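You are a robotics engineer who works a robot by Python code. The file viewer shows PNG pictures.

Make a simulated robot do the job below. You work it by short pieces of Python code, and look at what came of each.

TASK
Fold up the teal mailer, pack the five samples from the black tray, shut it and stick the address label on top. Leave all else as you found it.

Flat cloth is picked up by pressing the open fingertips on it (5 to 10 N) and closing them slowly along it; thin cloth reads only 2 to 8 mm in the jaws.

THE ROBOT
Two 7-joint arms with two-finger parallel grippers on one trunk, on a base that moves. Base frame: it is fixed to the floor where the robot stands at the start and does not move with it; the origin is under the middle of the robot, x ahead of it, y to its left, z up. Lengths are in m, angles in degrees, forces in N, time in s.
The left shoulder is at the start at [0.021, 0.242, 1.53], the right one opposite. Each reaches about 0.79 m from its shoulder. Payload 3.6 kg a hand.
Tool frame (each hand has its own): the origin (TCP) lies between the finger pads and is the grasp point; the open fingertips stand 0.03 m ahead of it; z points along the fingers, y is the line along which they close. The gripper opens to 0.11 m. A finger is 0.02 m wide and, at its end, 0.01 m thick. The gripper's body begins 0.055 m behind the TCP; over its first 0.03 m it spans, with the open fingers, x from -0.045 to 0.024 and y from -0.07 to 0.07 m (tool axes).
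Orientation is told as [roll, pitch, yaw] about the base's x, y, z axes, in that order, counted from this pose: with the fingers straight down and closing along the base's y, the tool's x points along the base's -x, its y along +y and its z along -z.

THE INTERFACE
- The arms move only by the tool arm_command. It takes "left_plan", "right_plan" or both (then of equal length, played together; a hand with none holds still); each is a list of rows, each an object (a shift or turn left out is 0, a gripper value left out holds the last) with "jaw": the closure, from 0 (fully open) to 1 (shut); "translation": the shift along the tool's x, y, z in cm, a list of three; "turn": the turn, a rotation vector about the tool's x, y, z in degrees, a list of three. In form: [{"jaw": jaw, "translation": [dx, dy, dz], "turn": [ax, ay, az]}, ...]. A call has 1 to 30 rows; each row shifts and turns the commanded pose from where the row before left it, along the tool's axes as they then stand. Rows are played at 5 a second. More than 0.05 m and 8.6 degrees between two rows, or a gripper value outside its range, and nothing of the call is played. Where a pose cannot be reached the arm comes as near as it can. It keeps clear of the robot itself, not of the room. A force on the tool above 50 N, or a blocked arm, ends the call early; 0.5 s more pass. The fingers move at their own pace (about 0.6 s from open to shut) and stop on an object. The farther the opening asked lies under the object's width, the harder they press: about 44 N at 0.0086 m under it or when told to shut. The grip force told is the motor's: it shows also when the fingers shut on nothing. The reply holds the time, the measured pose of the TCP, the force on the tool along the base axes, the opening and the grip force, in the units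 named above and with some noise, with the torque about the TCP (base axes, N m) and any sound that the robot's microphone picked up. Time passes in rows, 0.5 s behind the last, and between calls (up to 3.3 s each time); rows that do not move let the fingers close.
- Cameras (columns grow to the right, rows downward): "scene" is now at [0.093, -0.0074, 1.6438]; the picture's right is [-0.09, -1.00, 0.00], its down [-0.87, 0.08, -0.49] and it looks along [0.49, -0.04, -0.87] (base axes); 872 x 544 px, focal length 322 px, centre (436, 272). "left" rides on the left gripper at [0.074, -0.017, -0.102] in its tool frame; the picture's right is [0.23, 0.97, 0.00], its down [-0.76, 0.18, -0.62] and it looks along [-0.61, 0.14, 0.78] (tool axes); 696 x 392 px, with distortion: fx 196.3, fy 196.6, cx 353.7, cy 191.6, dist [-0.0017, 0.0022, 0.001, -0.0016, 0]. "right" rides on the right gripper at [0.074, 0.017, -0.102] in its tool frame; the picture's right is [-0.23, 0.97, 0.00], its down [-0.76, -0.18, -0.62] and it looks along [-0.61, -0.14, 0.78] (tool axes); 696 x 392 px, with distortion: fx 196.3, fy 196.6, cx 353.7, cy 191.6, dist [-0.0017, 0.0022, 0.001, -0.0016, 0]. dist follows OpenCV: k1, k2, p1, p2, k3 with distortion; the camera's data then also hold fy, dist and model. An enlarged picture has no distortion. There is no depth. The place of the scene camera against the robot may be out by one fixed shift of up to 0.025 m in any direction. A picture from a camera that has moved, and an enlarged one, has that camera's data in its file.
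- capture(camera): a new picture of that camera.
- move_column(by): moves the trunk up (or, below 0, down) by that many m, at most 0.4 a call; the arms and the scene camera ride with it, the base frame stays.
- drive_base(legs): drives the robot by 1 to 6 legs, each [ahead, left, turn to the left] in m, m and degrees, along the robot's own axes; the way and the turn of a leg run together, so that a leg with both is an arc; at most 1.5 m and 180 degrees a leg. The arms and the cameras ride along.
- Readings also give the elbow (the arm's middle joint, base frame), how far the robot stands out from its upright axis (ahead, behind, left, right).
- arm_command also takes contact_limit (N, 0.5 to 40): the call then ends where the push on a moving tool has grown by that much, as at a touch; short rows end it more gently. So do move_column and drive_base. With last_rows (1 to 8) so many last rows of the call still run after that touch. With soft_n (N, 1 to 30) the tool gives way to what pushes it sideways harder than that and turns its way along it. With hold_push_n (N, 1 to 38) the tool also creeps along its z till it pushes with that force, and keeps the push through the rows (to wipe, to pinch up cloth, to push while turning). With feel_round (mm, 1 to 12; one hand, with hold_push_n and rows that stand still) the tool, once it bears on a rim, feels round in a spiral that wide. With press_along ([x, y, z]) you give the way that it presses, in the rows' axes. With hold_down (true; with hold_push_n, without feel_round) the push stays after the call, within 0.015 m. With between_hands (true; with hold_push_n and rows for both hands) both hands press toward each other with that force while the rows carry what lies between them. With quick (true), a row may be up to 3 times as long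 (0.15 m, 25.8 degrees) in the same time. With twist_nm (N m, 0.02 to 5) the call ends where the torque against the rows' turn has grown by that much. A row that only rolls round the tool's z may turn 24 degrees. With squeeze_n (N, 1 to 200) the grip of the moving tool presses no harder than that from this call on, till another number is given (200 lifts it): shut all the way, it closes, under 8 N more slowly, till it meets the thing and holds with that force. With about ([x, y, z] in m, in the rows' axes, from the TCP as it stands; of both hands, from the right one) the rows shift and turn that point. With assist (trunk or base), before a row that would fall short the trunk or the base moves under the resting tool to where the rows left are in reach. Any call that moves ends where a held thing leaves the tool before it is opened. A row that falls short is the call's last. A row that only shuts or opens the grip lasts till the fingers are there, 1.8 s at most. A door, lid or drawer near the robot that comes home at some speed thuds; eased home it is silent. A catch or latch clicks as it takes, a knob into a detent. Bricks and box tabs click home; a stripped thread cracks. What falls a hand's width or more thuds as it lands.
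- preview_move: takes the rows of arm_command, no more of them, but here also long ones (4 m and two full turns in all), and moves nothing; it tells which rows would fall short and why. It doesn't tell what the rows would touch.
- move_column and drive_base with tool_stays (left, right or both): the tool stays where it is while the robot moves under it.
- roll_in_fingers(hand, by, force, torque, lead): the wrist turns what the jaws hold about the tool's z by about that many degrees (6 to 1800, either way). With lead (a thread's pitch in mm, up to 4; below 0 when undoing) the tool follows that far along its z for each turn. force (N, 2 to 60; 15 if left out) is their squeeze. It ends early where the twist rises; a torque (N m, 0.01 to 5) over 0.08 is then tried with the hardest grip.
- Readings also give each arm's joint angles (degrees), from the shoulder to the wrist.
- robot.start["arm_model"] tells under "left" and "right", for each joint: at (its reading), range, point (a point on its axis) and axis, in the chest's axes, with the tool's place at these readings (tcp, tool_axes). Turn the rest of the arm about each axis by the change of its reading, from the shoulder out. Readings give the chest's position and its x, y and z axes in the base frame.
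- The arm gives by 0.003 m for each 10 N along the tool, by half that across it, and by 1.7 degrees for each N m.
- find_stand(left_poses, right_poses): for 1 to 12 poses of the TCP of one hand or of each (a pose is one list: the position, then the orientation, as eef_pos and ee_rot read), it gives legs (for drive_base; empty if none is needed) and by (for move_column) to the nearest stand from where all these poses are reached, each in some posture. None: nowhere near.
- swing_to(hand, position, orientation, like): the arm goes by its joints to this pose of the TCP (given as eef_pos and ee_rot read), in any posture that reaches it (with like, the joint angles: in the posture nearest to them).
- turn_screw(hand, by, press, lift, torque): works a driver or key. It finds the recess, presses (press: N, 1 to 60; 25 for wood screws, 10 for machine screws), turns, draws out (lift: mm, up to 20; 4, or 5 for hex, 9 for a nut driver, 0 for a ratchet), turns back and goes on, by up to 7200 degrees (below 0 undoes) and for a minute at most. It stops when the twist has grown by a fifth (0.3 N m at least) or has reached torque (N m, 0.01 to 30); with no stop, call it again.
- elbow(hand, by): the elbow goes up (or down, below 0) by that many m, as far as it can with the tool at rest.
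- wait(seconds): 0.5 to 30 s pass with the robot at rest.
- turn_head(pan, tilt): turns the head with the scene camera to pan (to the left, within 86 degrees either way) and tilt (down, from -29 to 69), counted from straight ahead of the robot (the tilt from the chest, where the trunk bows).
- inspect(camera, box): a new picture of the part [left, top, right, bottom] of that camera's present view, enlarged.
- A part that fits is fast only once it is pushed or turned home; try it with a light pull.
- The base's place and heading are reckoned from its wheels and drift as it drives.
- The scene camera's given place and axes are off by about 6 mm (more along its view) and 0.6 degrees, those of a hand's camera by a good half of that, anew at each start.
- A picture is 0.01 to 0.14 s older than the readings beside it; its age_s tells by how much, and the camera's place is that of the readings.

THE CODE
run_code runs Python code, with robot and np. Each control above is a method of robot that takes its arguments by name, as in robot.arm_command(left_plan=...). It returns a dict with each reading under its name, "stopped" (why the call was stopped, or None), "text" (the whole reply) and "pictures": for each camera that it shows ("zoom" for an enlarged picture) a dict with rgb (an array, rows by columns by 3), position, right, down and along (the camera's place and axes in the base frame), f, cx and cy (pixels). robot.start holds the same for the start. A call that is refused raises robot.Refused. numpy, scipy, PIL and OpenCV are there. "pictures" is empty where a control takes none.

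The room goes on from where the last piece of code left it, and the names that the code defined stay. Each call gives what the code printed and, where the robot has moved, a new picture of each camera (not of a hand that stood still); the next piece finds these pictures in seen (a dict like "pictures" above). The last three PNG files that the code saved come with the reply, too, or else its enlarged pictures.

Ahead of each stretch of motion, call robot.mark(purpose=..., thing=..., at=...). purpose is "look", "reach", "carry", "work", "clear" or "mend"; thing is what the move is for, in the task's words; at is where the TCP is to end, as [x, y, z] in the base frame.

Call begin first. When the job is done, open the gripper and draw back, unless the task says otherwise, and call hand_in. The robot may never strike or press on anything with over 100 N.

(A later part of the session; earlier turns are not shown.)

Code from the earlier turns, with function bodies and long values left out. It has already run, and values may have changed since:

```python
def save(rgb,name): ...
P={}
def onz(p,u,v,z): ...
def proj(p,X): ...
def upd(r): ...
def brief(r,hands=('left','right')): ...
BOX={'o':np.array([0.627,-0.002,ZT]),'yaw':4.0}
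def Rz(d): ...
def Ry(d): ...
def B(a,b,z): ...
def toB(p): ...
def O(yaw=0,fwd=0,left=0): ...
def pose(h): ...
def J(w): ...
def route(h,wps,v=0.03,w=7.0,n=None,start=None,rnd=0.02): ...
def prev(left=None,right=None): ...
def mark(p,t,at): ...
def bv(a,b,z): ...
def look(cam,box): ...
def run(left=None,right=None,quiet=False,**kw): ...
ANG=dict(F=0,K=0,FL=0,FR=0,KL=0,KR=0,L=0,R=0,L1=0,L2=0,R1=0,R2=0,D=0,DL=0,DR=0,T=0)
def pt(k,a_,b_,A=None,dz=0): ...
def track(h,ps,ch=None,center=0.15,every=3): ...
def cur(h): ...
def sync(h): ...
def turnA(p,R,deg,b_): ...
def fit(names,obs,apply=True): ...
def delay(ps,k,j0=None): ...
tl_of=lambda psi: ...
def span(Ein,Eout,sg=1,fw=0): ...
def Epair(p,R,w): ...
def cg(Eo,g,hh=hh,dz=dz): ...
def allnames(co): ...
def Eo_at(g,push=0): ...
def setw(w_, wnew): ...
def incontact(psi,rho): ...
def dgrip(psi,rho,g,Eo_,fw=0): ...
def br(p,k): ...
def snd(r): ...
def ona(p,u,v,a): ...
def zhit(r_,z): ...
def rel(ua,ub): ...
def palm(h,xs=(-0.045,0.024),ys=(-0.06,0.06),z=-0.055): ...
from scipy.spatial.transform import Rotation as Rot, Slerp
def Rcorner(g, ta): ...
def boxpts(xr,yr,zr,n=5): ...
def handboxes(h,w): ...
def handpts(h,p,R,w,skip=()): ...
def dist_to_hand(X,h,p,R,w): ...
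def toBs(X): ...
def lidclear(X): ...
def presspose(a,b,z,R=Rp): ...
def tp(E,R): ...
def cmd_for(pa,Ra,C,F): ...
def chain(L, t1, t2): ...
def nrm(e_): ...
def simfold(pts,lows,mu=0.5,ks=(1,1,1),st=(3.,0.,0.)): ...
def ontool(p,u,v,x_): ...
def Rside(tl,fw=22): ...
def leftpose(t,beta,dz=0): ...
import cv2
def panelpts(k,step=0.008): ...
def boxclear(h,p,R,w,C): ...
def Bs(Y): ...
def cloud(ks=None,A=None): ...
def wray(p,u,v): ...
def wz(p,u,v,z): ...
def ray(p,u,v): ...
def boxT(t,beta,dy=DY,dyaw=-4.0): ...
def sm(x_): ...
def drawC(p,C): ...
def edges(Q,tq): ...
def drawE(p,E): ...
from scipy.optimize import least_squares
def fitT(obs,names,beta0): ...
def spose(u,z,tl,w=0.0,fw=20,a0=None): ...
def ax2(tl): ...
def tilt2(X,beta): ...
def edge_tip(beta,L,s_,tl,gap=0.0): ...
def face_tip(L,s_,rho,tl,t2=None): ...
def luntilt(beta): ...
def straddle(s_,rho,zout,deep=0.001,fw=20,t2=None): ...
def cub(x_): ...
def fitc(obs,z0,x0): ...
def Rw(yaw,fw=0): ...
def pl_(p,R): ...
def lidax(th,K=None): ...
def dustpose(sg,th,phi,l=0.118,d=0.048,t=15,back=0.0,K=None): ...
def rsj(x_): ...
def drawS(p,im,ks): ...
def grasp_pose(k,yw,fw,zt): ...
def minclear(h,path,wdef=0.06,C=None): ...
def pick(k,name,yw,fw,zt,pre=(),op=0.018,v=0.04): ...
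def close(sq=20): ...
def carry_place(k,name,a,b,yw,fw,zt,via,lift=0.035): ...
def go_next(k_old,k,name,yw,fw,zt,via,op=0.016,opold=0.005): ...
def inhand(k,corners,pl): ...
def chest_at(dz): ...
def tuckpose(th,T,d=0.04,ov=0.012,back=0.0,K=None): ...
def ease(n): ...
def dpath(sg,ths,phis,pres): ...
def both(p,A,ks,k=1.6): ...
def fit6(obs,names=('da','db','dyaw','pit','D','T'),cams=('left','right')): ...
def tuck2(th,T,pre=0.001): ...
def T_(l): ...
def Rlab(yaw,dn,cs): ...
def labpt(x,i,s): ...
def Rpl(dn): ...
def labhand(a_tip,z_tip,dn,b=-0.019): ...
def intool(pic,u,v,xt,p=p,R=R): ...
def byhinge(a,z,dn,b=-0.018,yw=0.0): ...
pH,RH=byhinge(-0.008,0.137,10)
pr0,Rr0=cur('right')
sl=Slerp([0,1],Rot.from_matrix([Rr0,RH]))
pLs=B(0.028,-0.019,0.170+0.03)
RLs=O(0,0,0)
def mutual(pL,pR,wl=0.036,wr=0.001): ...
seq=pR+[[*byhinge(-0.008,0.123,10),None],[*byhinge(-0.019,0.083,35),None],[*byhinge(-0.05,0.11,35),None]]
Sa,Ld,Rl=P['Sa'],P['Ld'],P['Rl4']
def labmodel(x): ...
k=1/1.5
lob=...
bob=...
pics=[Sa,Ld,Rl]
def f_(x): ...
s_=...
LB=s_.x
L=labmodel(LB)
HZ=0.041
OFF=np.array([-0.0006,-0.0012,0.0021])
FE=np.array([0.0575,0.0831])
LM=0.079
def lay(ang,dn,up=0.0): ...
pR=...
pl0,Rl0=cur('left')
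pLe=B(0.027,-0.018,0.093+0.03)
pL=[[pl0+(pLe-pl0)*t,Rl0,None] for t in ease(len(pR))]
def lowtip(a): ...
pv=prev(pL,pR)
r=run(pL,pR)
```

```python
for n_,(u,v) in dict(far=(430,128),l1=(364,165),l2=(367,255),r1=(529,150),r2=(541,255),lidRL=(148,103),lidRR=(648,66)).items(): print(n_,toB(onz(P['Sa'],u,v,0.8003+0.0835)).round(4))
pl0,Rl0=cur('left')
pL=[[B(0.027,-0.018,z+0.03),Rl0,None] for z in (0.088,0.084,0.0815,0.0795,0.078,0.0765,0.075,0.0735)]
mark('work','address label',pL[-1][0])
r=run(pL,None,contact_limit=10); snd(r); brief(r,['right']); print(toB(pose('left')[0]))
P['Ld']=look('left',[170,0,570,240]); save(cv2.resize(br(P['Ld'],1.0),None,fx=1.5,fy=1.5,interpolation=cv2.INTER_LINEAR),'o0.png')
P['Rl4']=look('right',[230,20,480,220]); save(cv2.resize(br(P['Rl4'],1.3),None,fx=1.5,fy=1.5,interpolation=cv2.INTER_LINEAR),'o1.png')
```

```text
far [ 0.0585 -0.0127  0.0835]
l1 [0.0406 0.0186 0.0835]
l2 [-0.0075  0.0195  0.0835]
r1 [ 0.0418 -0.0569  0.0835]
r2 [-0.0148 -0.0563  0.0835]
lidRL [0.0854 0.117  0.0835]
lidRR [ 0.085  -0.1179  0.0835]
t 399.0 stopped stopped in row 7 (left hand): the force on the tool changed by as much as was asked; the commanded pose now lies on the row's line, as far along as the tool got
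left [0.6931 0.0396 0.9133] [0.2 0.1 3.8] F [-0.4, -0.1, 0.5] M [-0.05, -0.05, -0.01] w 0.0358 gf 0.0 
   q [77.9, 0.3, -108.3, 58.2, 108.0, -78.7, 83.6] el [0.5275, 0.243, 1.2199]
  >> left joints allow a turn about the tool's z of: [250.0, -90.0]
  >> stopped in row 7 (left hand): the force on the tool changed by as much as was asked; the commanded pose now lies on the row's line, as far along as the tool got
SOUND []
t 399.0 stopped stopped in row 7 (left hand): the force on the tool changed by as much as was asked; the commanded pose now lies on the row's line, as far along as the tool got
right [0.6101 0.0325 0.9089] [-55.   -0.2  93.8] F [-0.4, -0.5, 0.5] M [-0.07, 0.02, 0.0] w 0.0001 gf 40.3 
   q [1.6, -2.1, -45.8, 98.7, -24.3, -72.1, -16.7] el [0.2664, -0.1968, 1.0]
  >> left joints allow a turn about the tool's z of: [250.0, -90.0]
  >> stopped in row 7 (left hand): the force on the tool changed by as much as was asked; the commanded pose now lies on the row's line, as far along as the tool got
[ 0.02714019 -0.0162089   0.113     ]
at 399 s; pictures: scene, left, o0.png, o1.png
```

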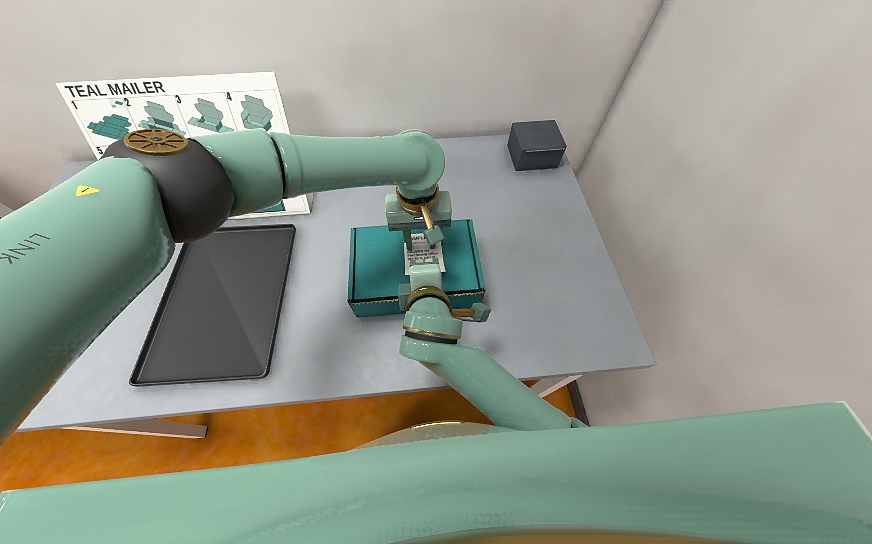

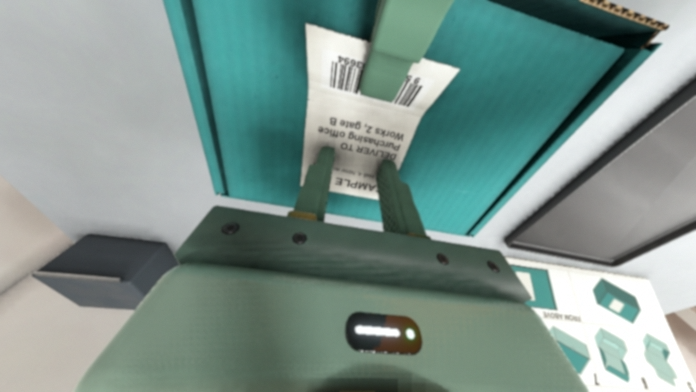

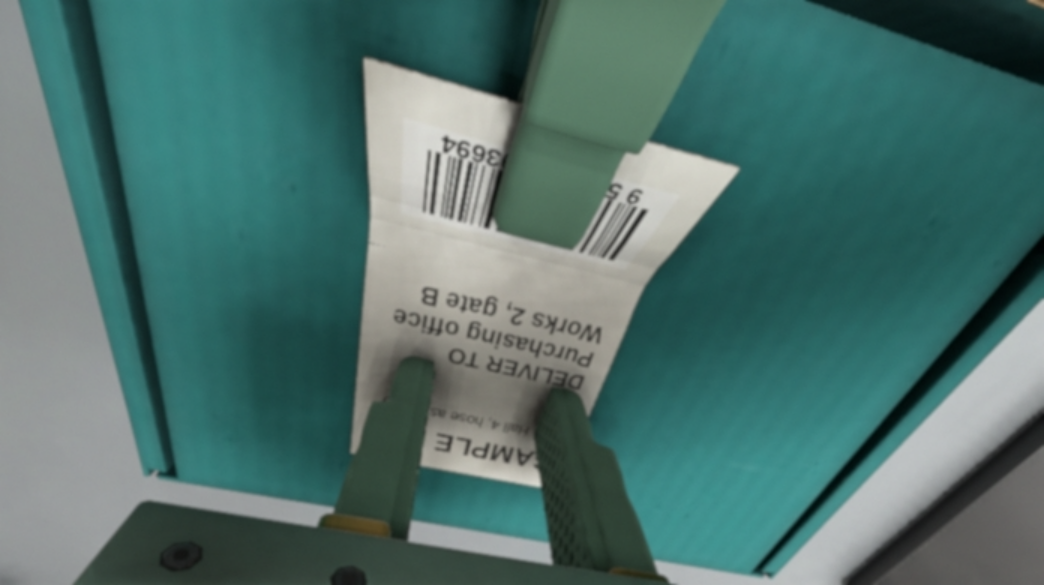

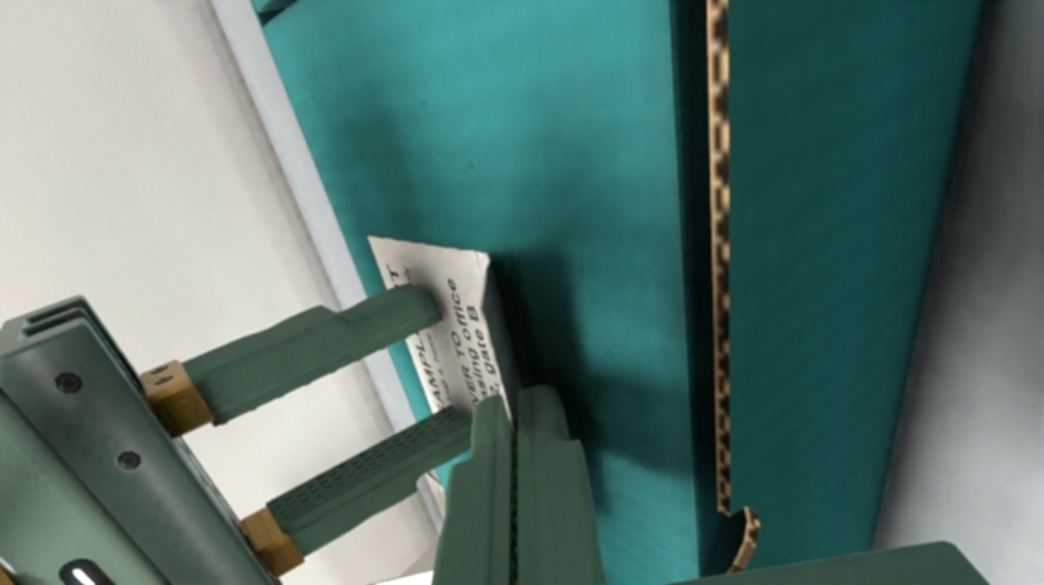

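```python
sync('left'); pl0,Rl0=cur('left'); pr0,Rr0=cur('right'); jr=J(0.007)
plh=B(0.027,toB(pl0)[1],0.0795+0.03)
up=-Rr0[:,1]*0.0025
h=[[pr0,Rr0,None],[pr0+up*0.5,Rr0,jr],[pr0+up,Rr0,jr]]
pe=np.array([0.575,-0.20,0.99])
body=route('right',[(pr0+up-Rr0[:,2]*0.034,Rr0,jr)],n=4,start=(pr0+up,Rr0))+route('right',[(pr0+up-Rr0[:,2]*0.045+bv(0,-0.03,0.004),Rr0,jr),(pe,Rr0,J(0.03))],v=0.04,start=(pr0+up-Rr0[:,2]*0.034,Rr0),rnd=0.02)
pR=h+body; pL=[[plh,O(0,0,0),None]]*len(pR)
print(len(pR),minclear('right',pR,0.001),mutual(pL,pR)); track('right',pR,center=0.03,every=4)
pv=prev(pL,pR); assert 'every row' in pv['text']
mark('clear','address label',pe)
r=run(pL,pR); snd(r)
P['Ld']=look('left',[170,0,570,240]); save(cv2.resize(br(P['Ld'],1.0),None,fx=1.5,fy=1.5,interpolation=cv2.INTER_LINEAR),'o0.png')
P['Sa']=look('scene',[330,205,510,325]); save(br(P['Sa'],1.0),'o2.png')
```

```text
15 [0.001, 0.0, 0.0, 0.0, 0.007, 0.012, 0.016, 0.023, 0.018, 0.026, 0.034, 0.052, 0.08, 0.106, 0.128] [0.016, 0.015, 0.014, 0.016, 0.013, 0.017, 0.022, 0.028, 0.032, 0.04, 0.066, 0.09, 0.111, 0.134, 0.152]
0 [  2.  -2. -47.  98. -24. -73. -16.] 0.0 [ 0.27 -0.2   1.  ]
4 [  3.   0. -50. 102. -21. -78. -13.] 0.0 [ 0.27 -0.21  1.  ]
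8 [ -1.   9. -49. 116. -16. -83. -14.] 0.0 [ 0.26 -0.26  1.  ]
12 [ -8.  31. -36. 135.  -0. -81. -16.] 0.0 [ 0.24 -0.38  1.04]
14 [-11.  42. -29. 139.   5. -77. -13.] 0.0 [ 0.24 -0.43  1.07]
preview: every row is in reach
t 403.1 stopped None
left [0.6931 0.0393 0.9132] [0.2 0.  3.8] F [-1.1, 0.5, 6.8] M [-0.04, -0.02, -0.02] w 0.0356 gf 0.2 
   q [77.7, 0.2, -108.2, 57.9, 107.9, -78.6, 83.4] el [0.5261, 0.2456, 1.2165]
right [ 0.5744 -0.2008  0.9898] [-55.3  -0.1  93.8] F [-0.5, 0.2, -0.5] M [-0.01, 0.04, 0.01] w 0.0302 gf 0.1 
   q [-17.0, 33.8, -21.3, 138.4, 5.2, -72.2, -25.3] el [0.2044, -0.3985, 1.0531]
  >> left joints allow a turn about the tool's z of: [250.0, -90.0]
  >> right joints allow a turn about the tool's z of: [90.0, -240.0]
SOUND []
at 403 s; pictures: scene, right, o0.png, o2.png
```

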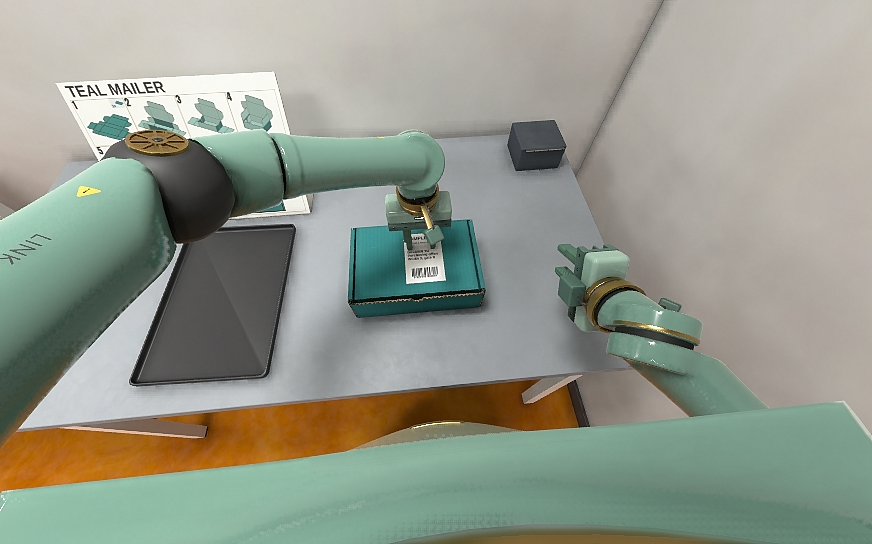

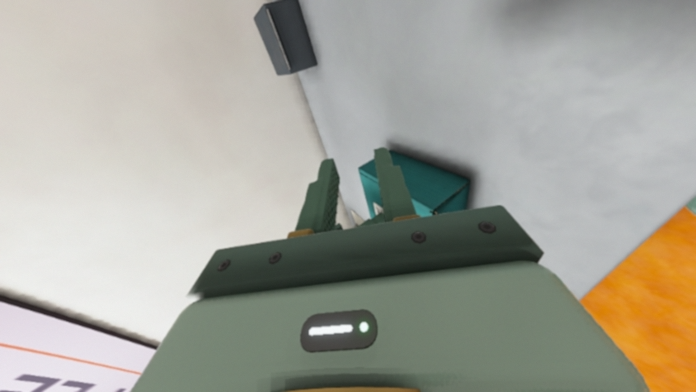

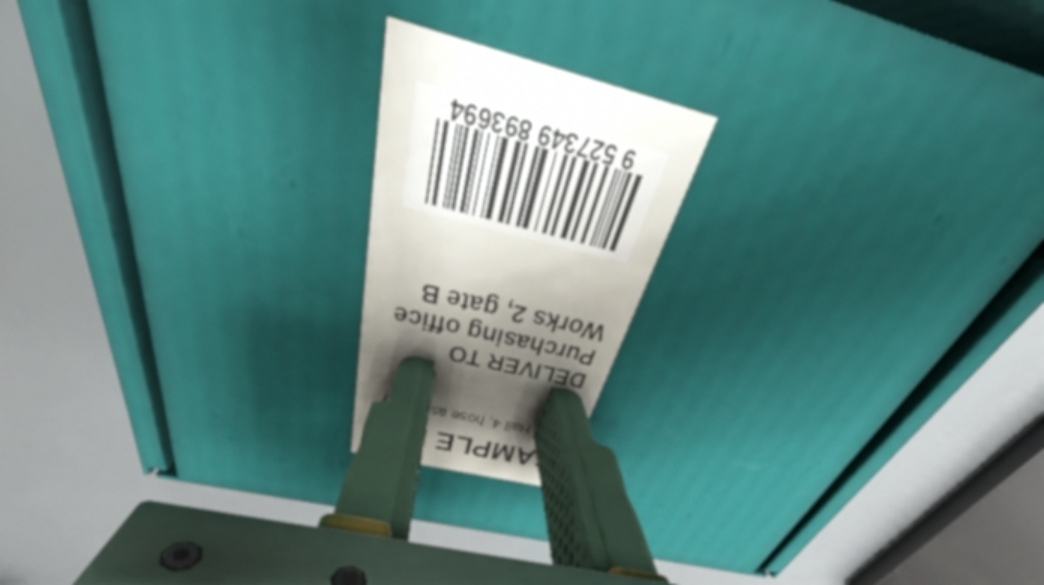

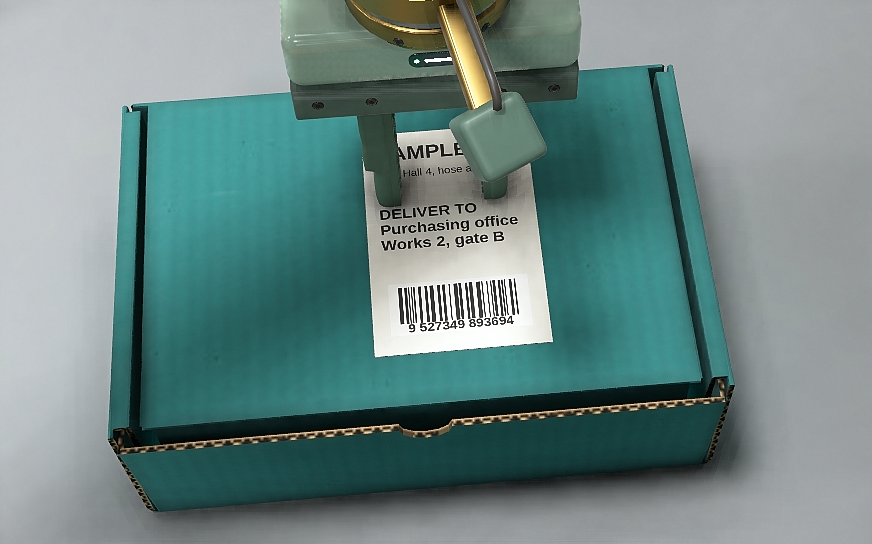

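```python
Rl0=cur('left')[1]; bb=-0.0178
def at_(a,z): return [B(a,bb,z+0.03),Rl0,None]
mark('work','address label',at_(-0.003,0.078)[0])
r=run([at_(0.027,0.087),at_(0.012,0.091),at_(-0.003,0.087),at_(-0.003,0.082),at_(-0.003,0.0779),at_(-0.003,0.0779)],None); snd(r)
assert not r['stopped']
mark('work','address label',at_(-0.04,0.077)[0])
r=run([at_(-0.003,0.086),at_(-0.022,0.090),at_(-0.04,0.086),at_(-0.04,0.081),at_(-0.04,0.0768),at_(-0.04,0.0768)],None); snd(r)
P['Sa']=look('scene',[330,205,510,325]); save(br(P['Sa'],1.0),'o2.png')
```

```text
t 404.5 stopped None
left [0.6614 0.0371 0.9104] [ 0.  -0.3  3.7] F [-0.2, 1.9, 10.8] M [-0.01, -0.09, -0.02] w 0.0354 gf 0.1 
   q [78.7, 3.2, -109.9, 68.5, 104.6, -77.5, 91.4] el [0.5258, 0.2626, 1.2239]
  >> left joints allow a turn about the tool's z of: [260.0, -90.0]
SOUND []
t 405.8 stopped None
left [0.6262 0.034  0.9121] [ 0.1 -0.2  3.9] F [-1.8, 2.6, 12.1] M [0.0, -0.08, 0.02] w 0.0356 gf 0.0 
   q [79.5, 5.5, -111.9, 78.6, 101.4, -76.7, 99.7] el [0.5261, 0.2756, 1.2242]
  >> left joints allow a turn about the tool's z of: [270.0, -90.0]
SOUND []
at 406 s; pictures: scene, left, o2.png
```

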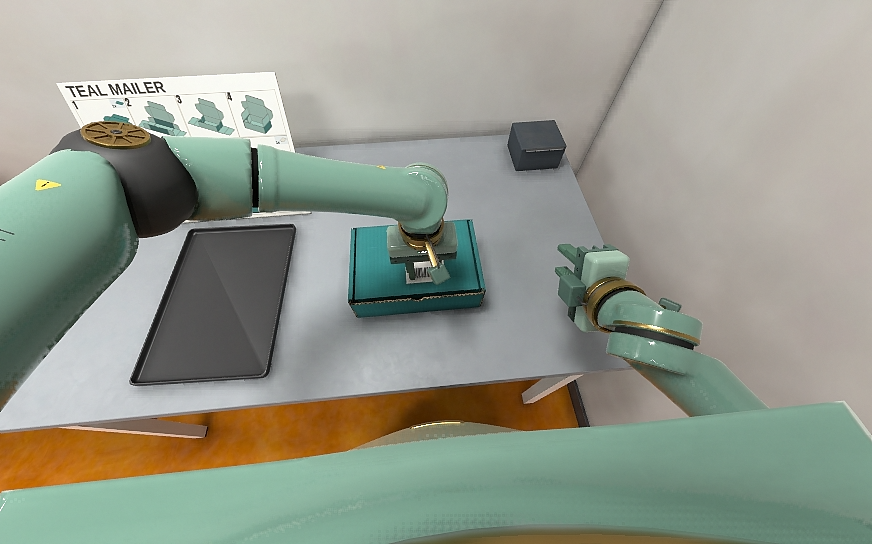

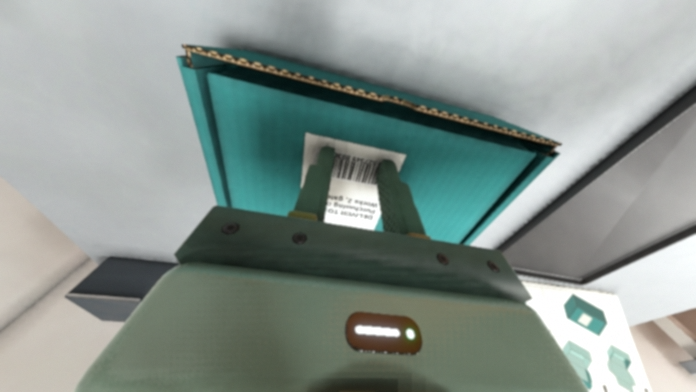

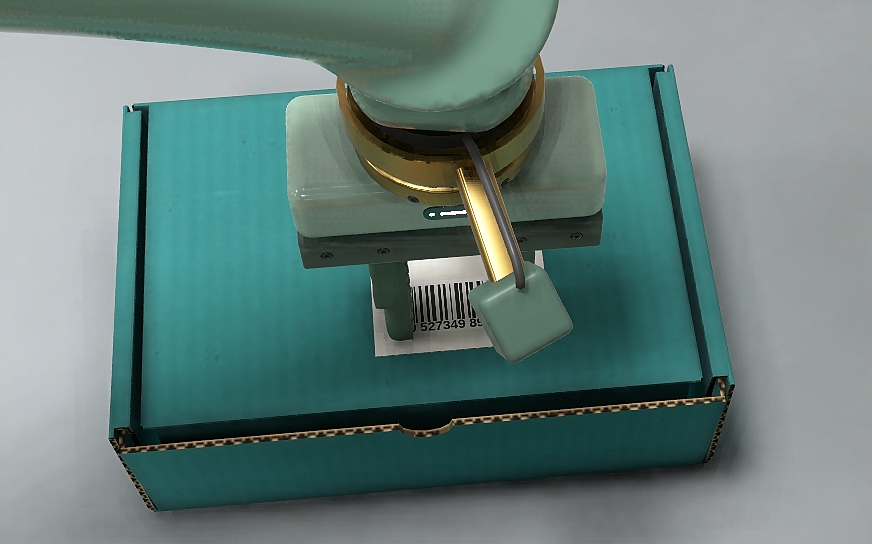

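```python
pl0,Rl0=cur('left'); pe=np.array([0.585,0.245,1.03])
pL=[[pl0+[0,0,0.008],Rl0,None]]+route('left',[(pl0+[0,0,0.05],Rl0,None),(pe,O(0,12,0),J(0.07))],v=0.04,start=(pl0+[0,0,0.008],Rl0),rnd=0.03)
pv=prev(pL,None); assert 'every row' in pv['text']
mark('clear','address label',pe)
r=run(pL,None); snd(r)
P['Sa']=look('scene',[330,205,510,325]); save(br(P['Sa'],1.1),'o0.png')
P['Ld']=look('left',[90,10,350,200]); save(cv2.resize(br(P['Ld'],1.2),None,fx=1.4,fy=1.4,interpolation=cv2.INTER_LINEAR),'o1.png')
```

```text
preview: every row is in reach
t 408.3 stopped None
left [0.5856 0.2442 1.0312] [ -0.2 -11.7   3.6] F [-0.1, 0.4, -0.6] M [-0.01, 0.0, 0.0] w 0.07 gf 0.0 
   q [98.7, 49.7, -116.3, 123.7, 90.5, -79.0, 101.6] el [0.4328, 0.4871, 1.3195]
  >> left joints allow a turn about the tool's z of: [270.0, -70.0]
SOUND []
at 408 s; pictures: scene, left, o0.png, o1.png
```

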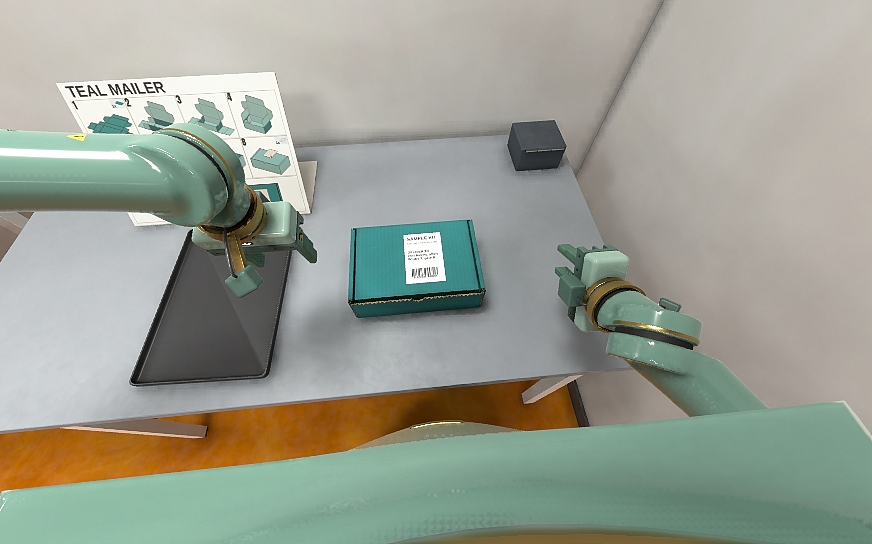

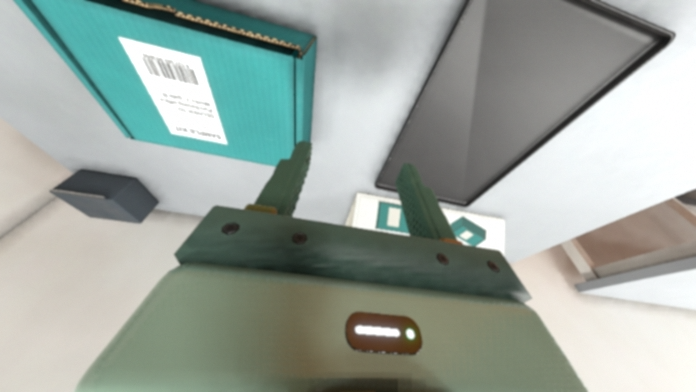

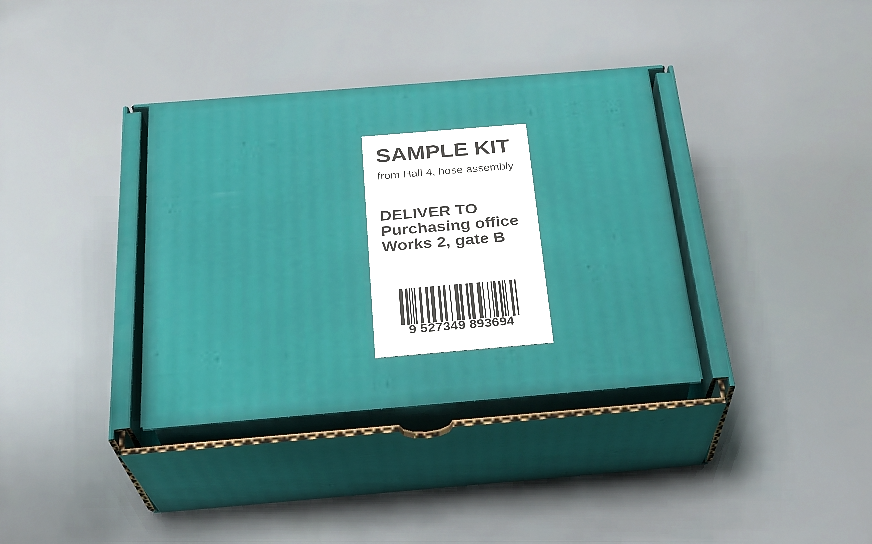

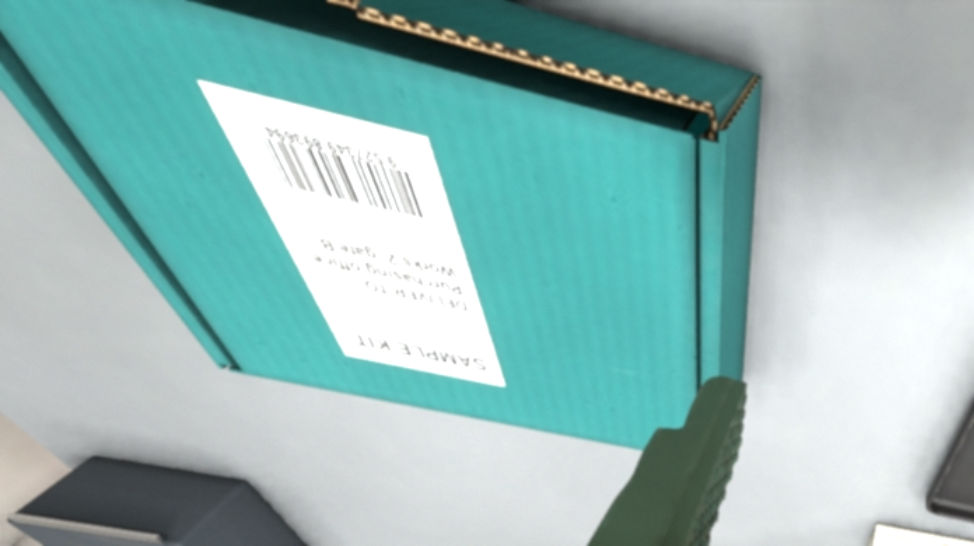

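```python
r=robot.wait(seconds=4); upd(r); snd(r)
q=look('scene',[330,205,510,325]); save(br(q,1.1),'o0.png')
src=np.float32([[148,103],[648,66],[701,383],[141,430]]); dst=np.float32([[-117.5,82.5],[117.5,82.5],[117.5,-82.5],[-117.5,-82.5]])
c=cv2.perspectiveTransform(np.float32([[[361,137],[526,124],[553,342],[375,358]]]),cv2.getPerspectiveTransform(src,dst))[0]
print('label corners on lid mm',c.round(1),'centre',c.mean(0).round(1),'skew',np.degrees(np.arctan2(*(c[0]+c[1]-c[2]-c[3]))).round(1))
print('mean change',np.abs(np.array(q['rgb'],float)-np.array(P['Sa']['rgb'],float)).mean())
s0=robot.start['pictures']['scene']; save(np.array(s0['rgb']),'o1.png')
qa=look('scene',[40,60,680,420]); save(qa['rgb'],'o2.png')
```

```text
SOUND []
label corners on lid mm [[-19.6  54.6]
 [ 56.8  54.9]
 [ 57.3 -57.7]
 [-19.  -58.3]] centre [18.9 -1.6] skew -0.3
mean change 2.039954212763087
at 412 s; pictures: scene, o0.png, o1.png, o2.png
```

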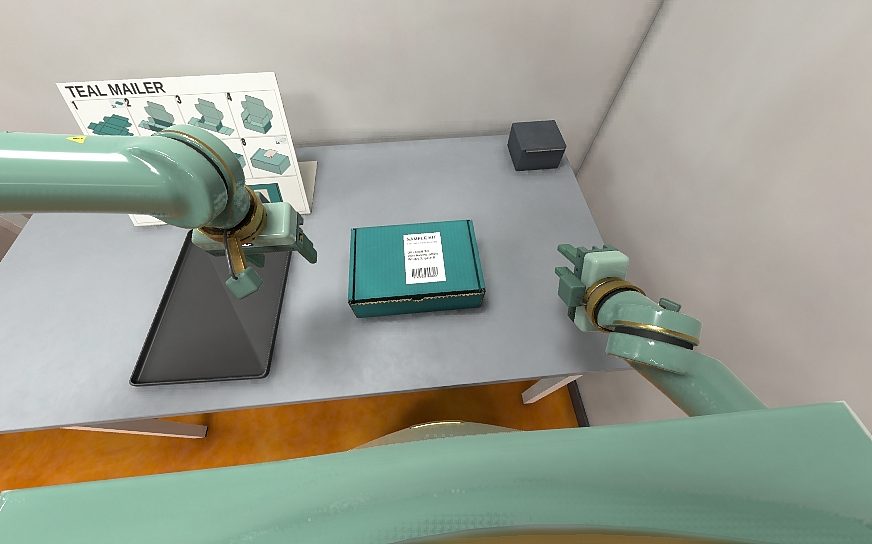

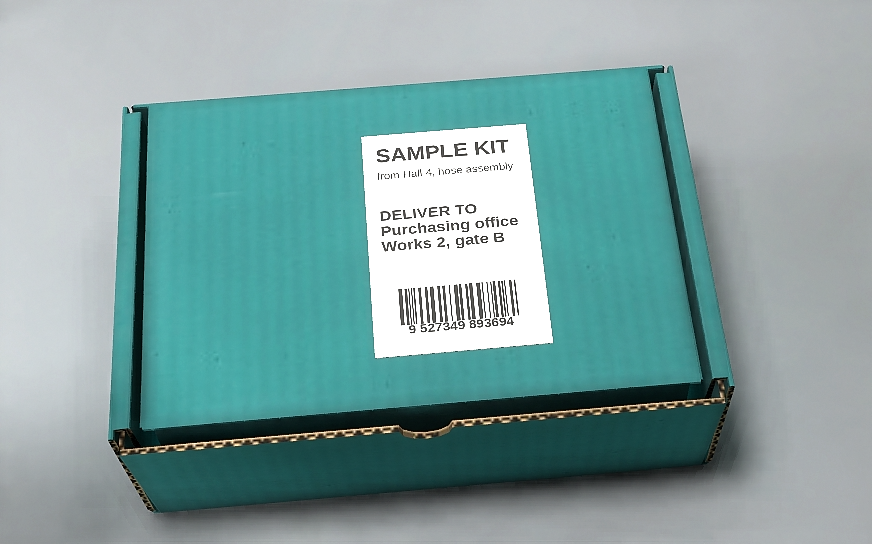

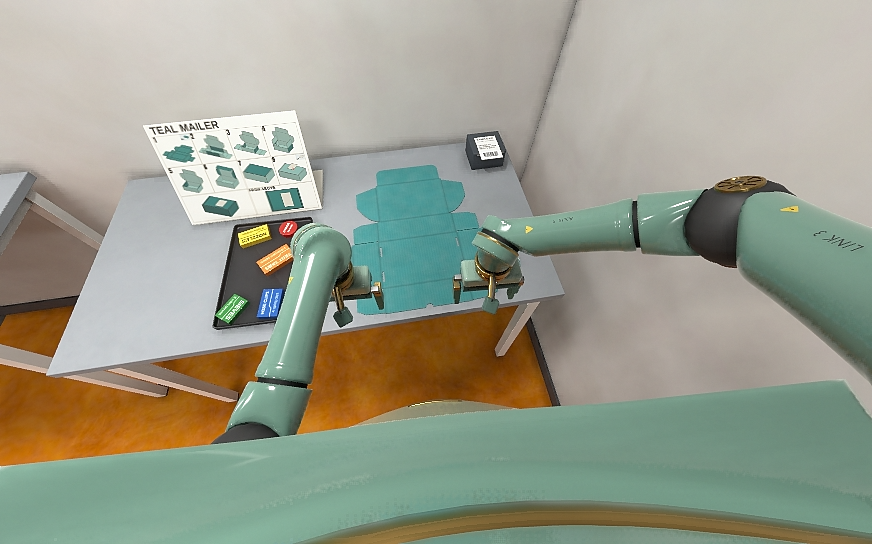

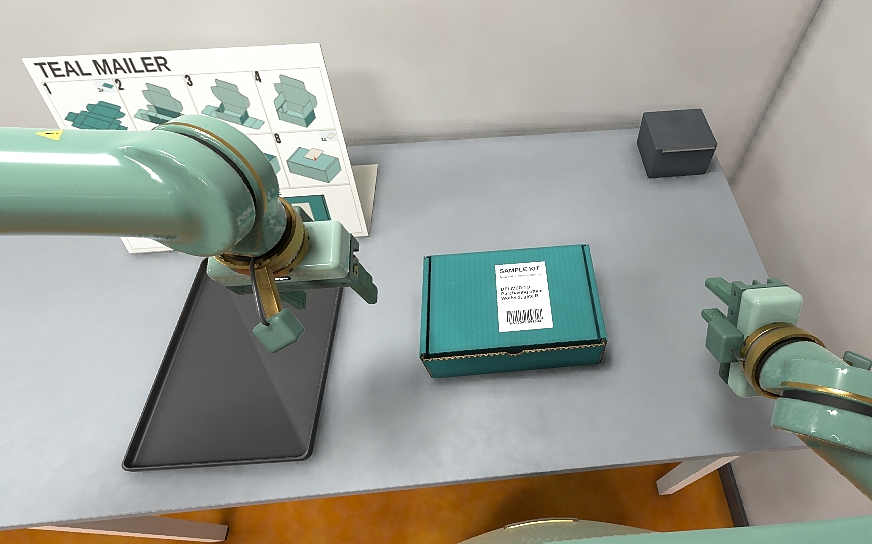

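Request:
hand_in()

```text
Handed in.
```

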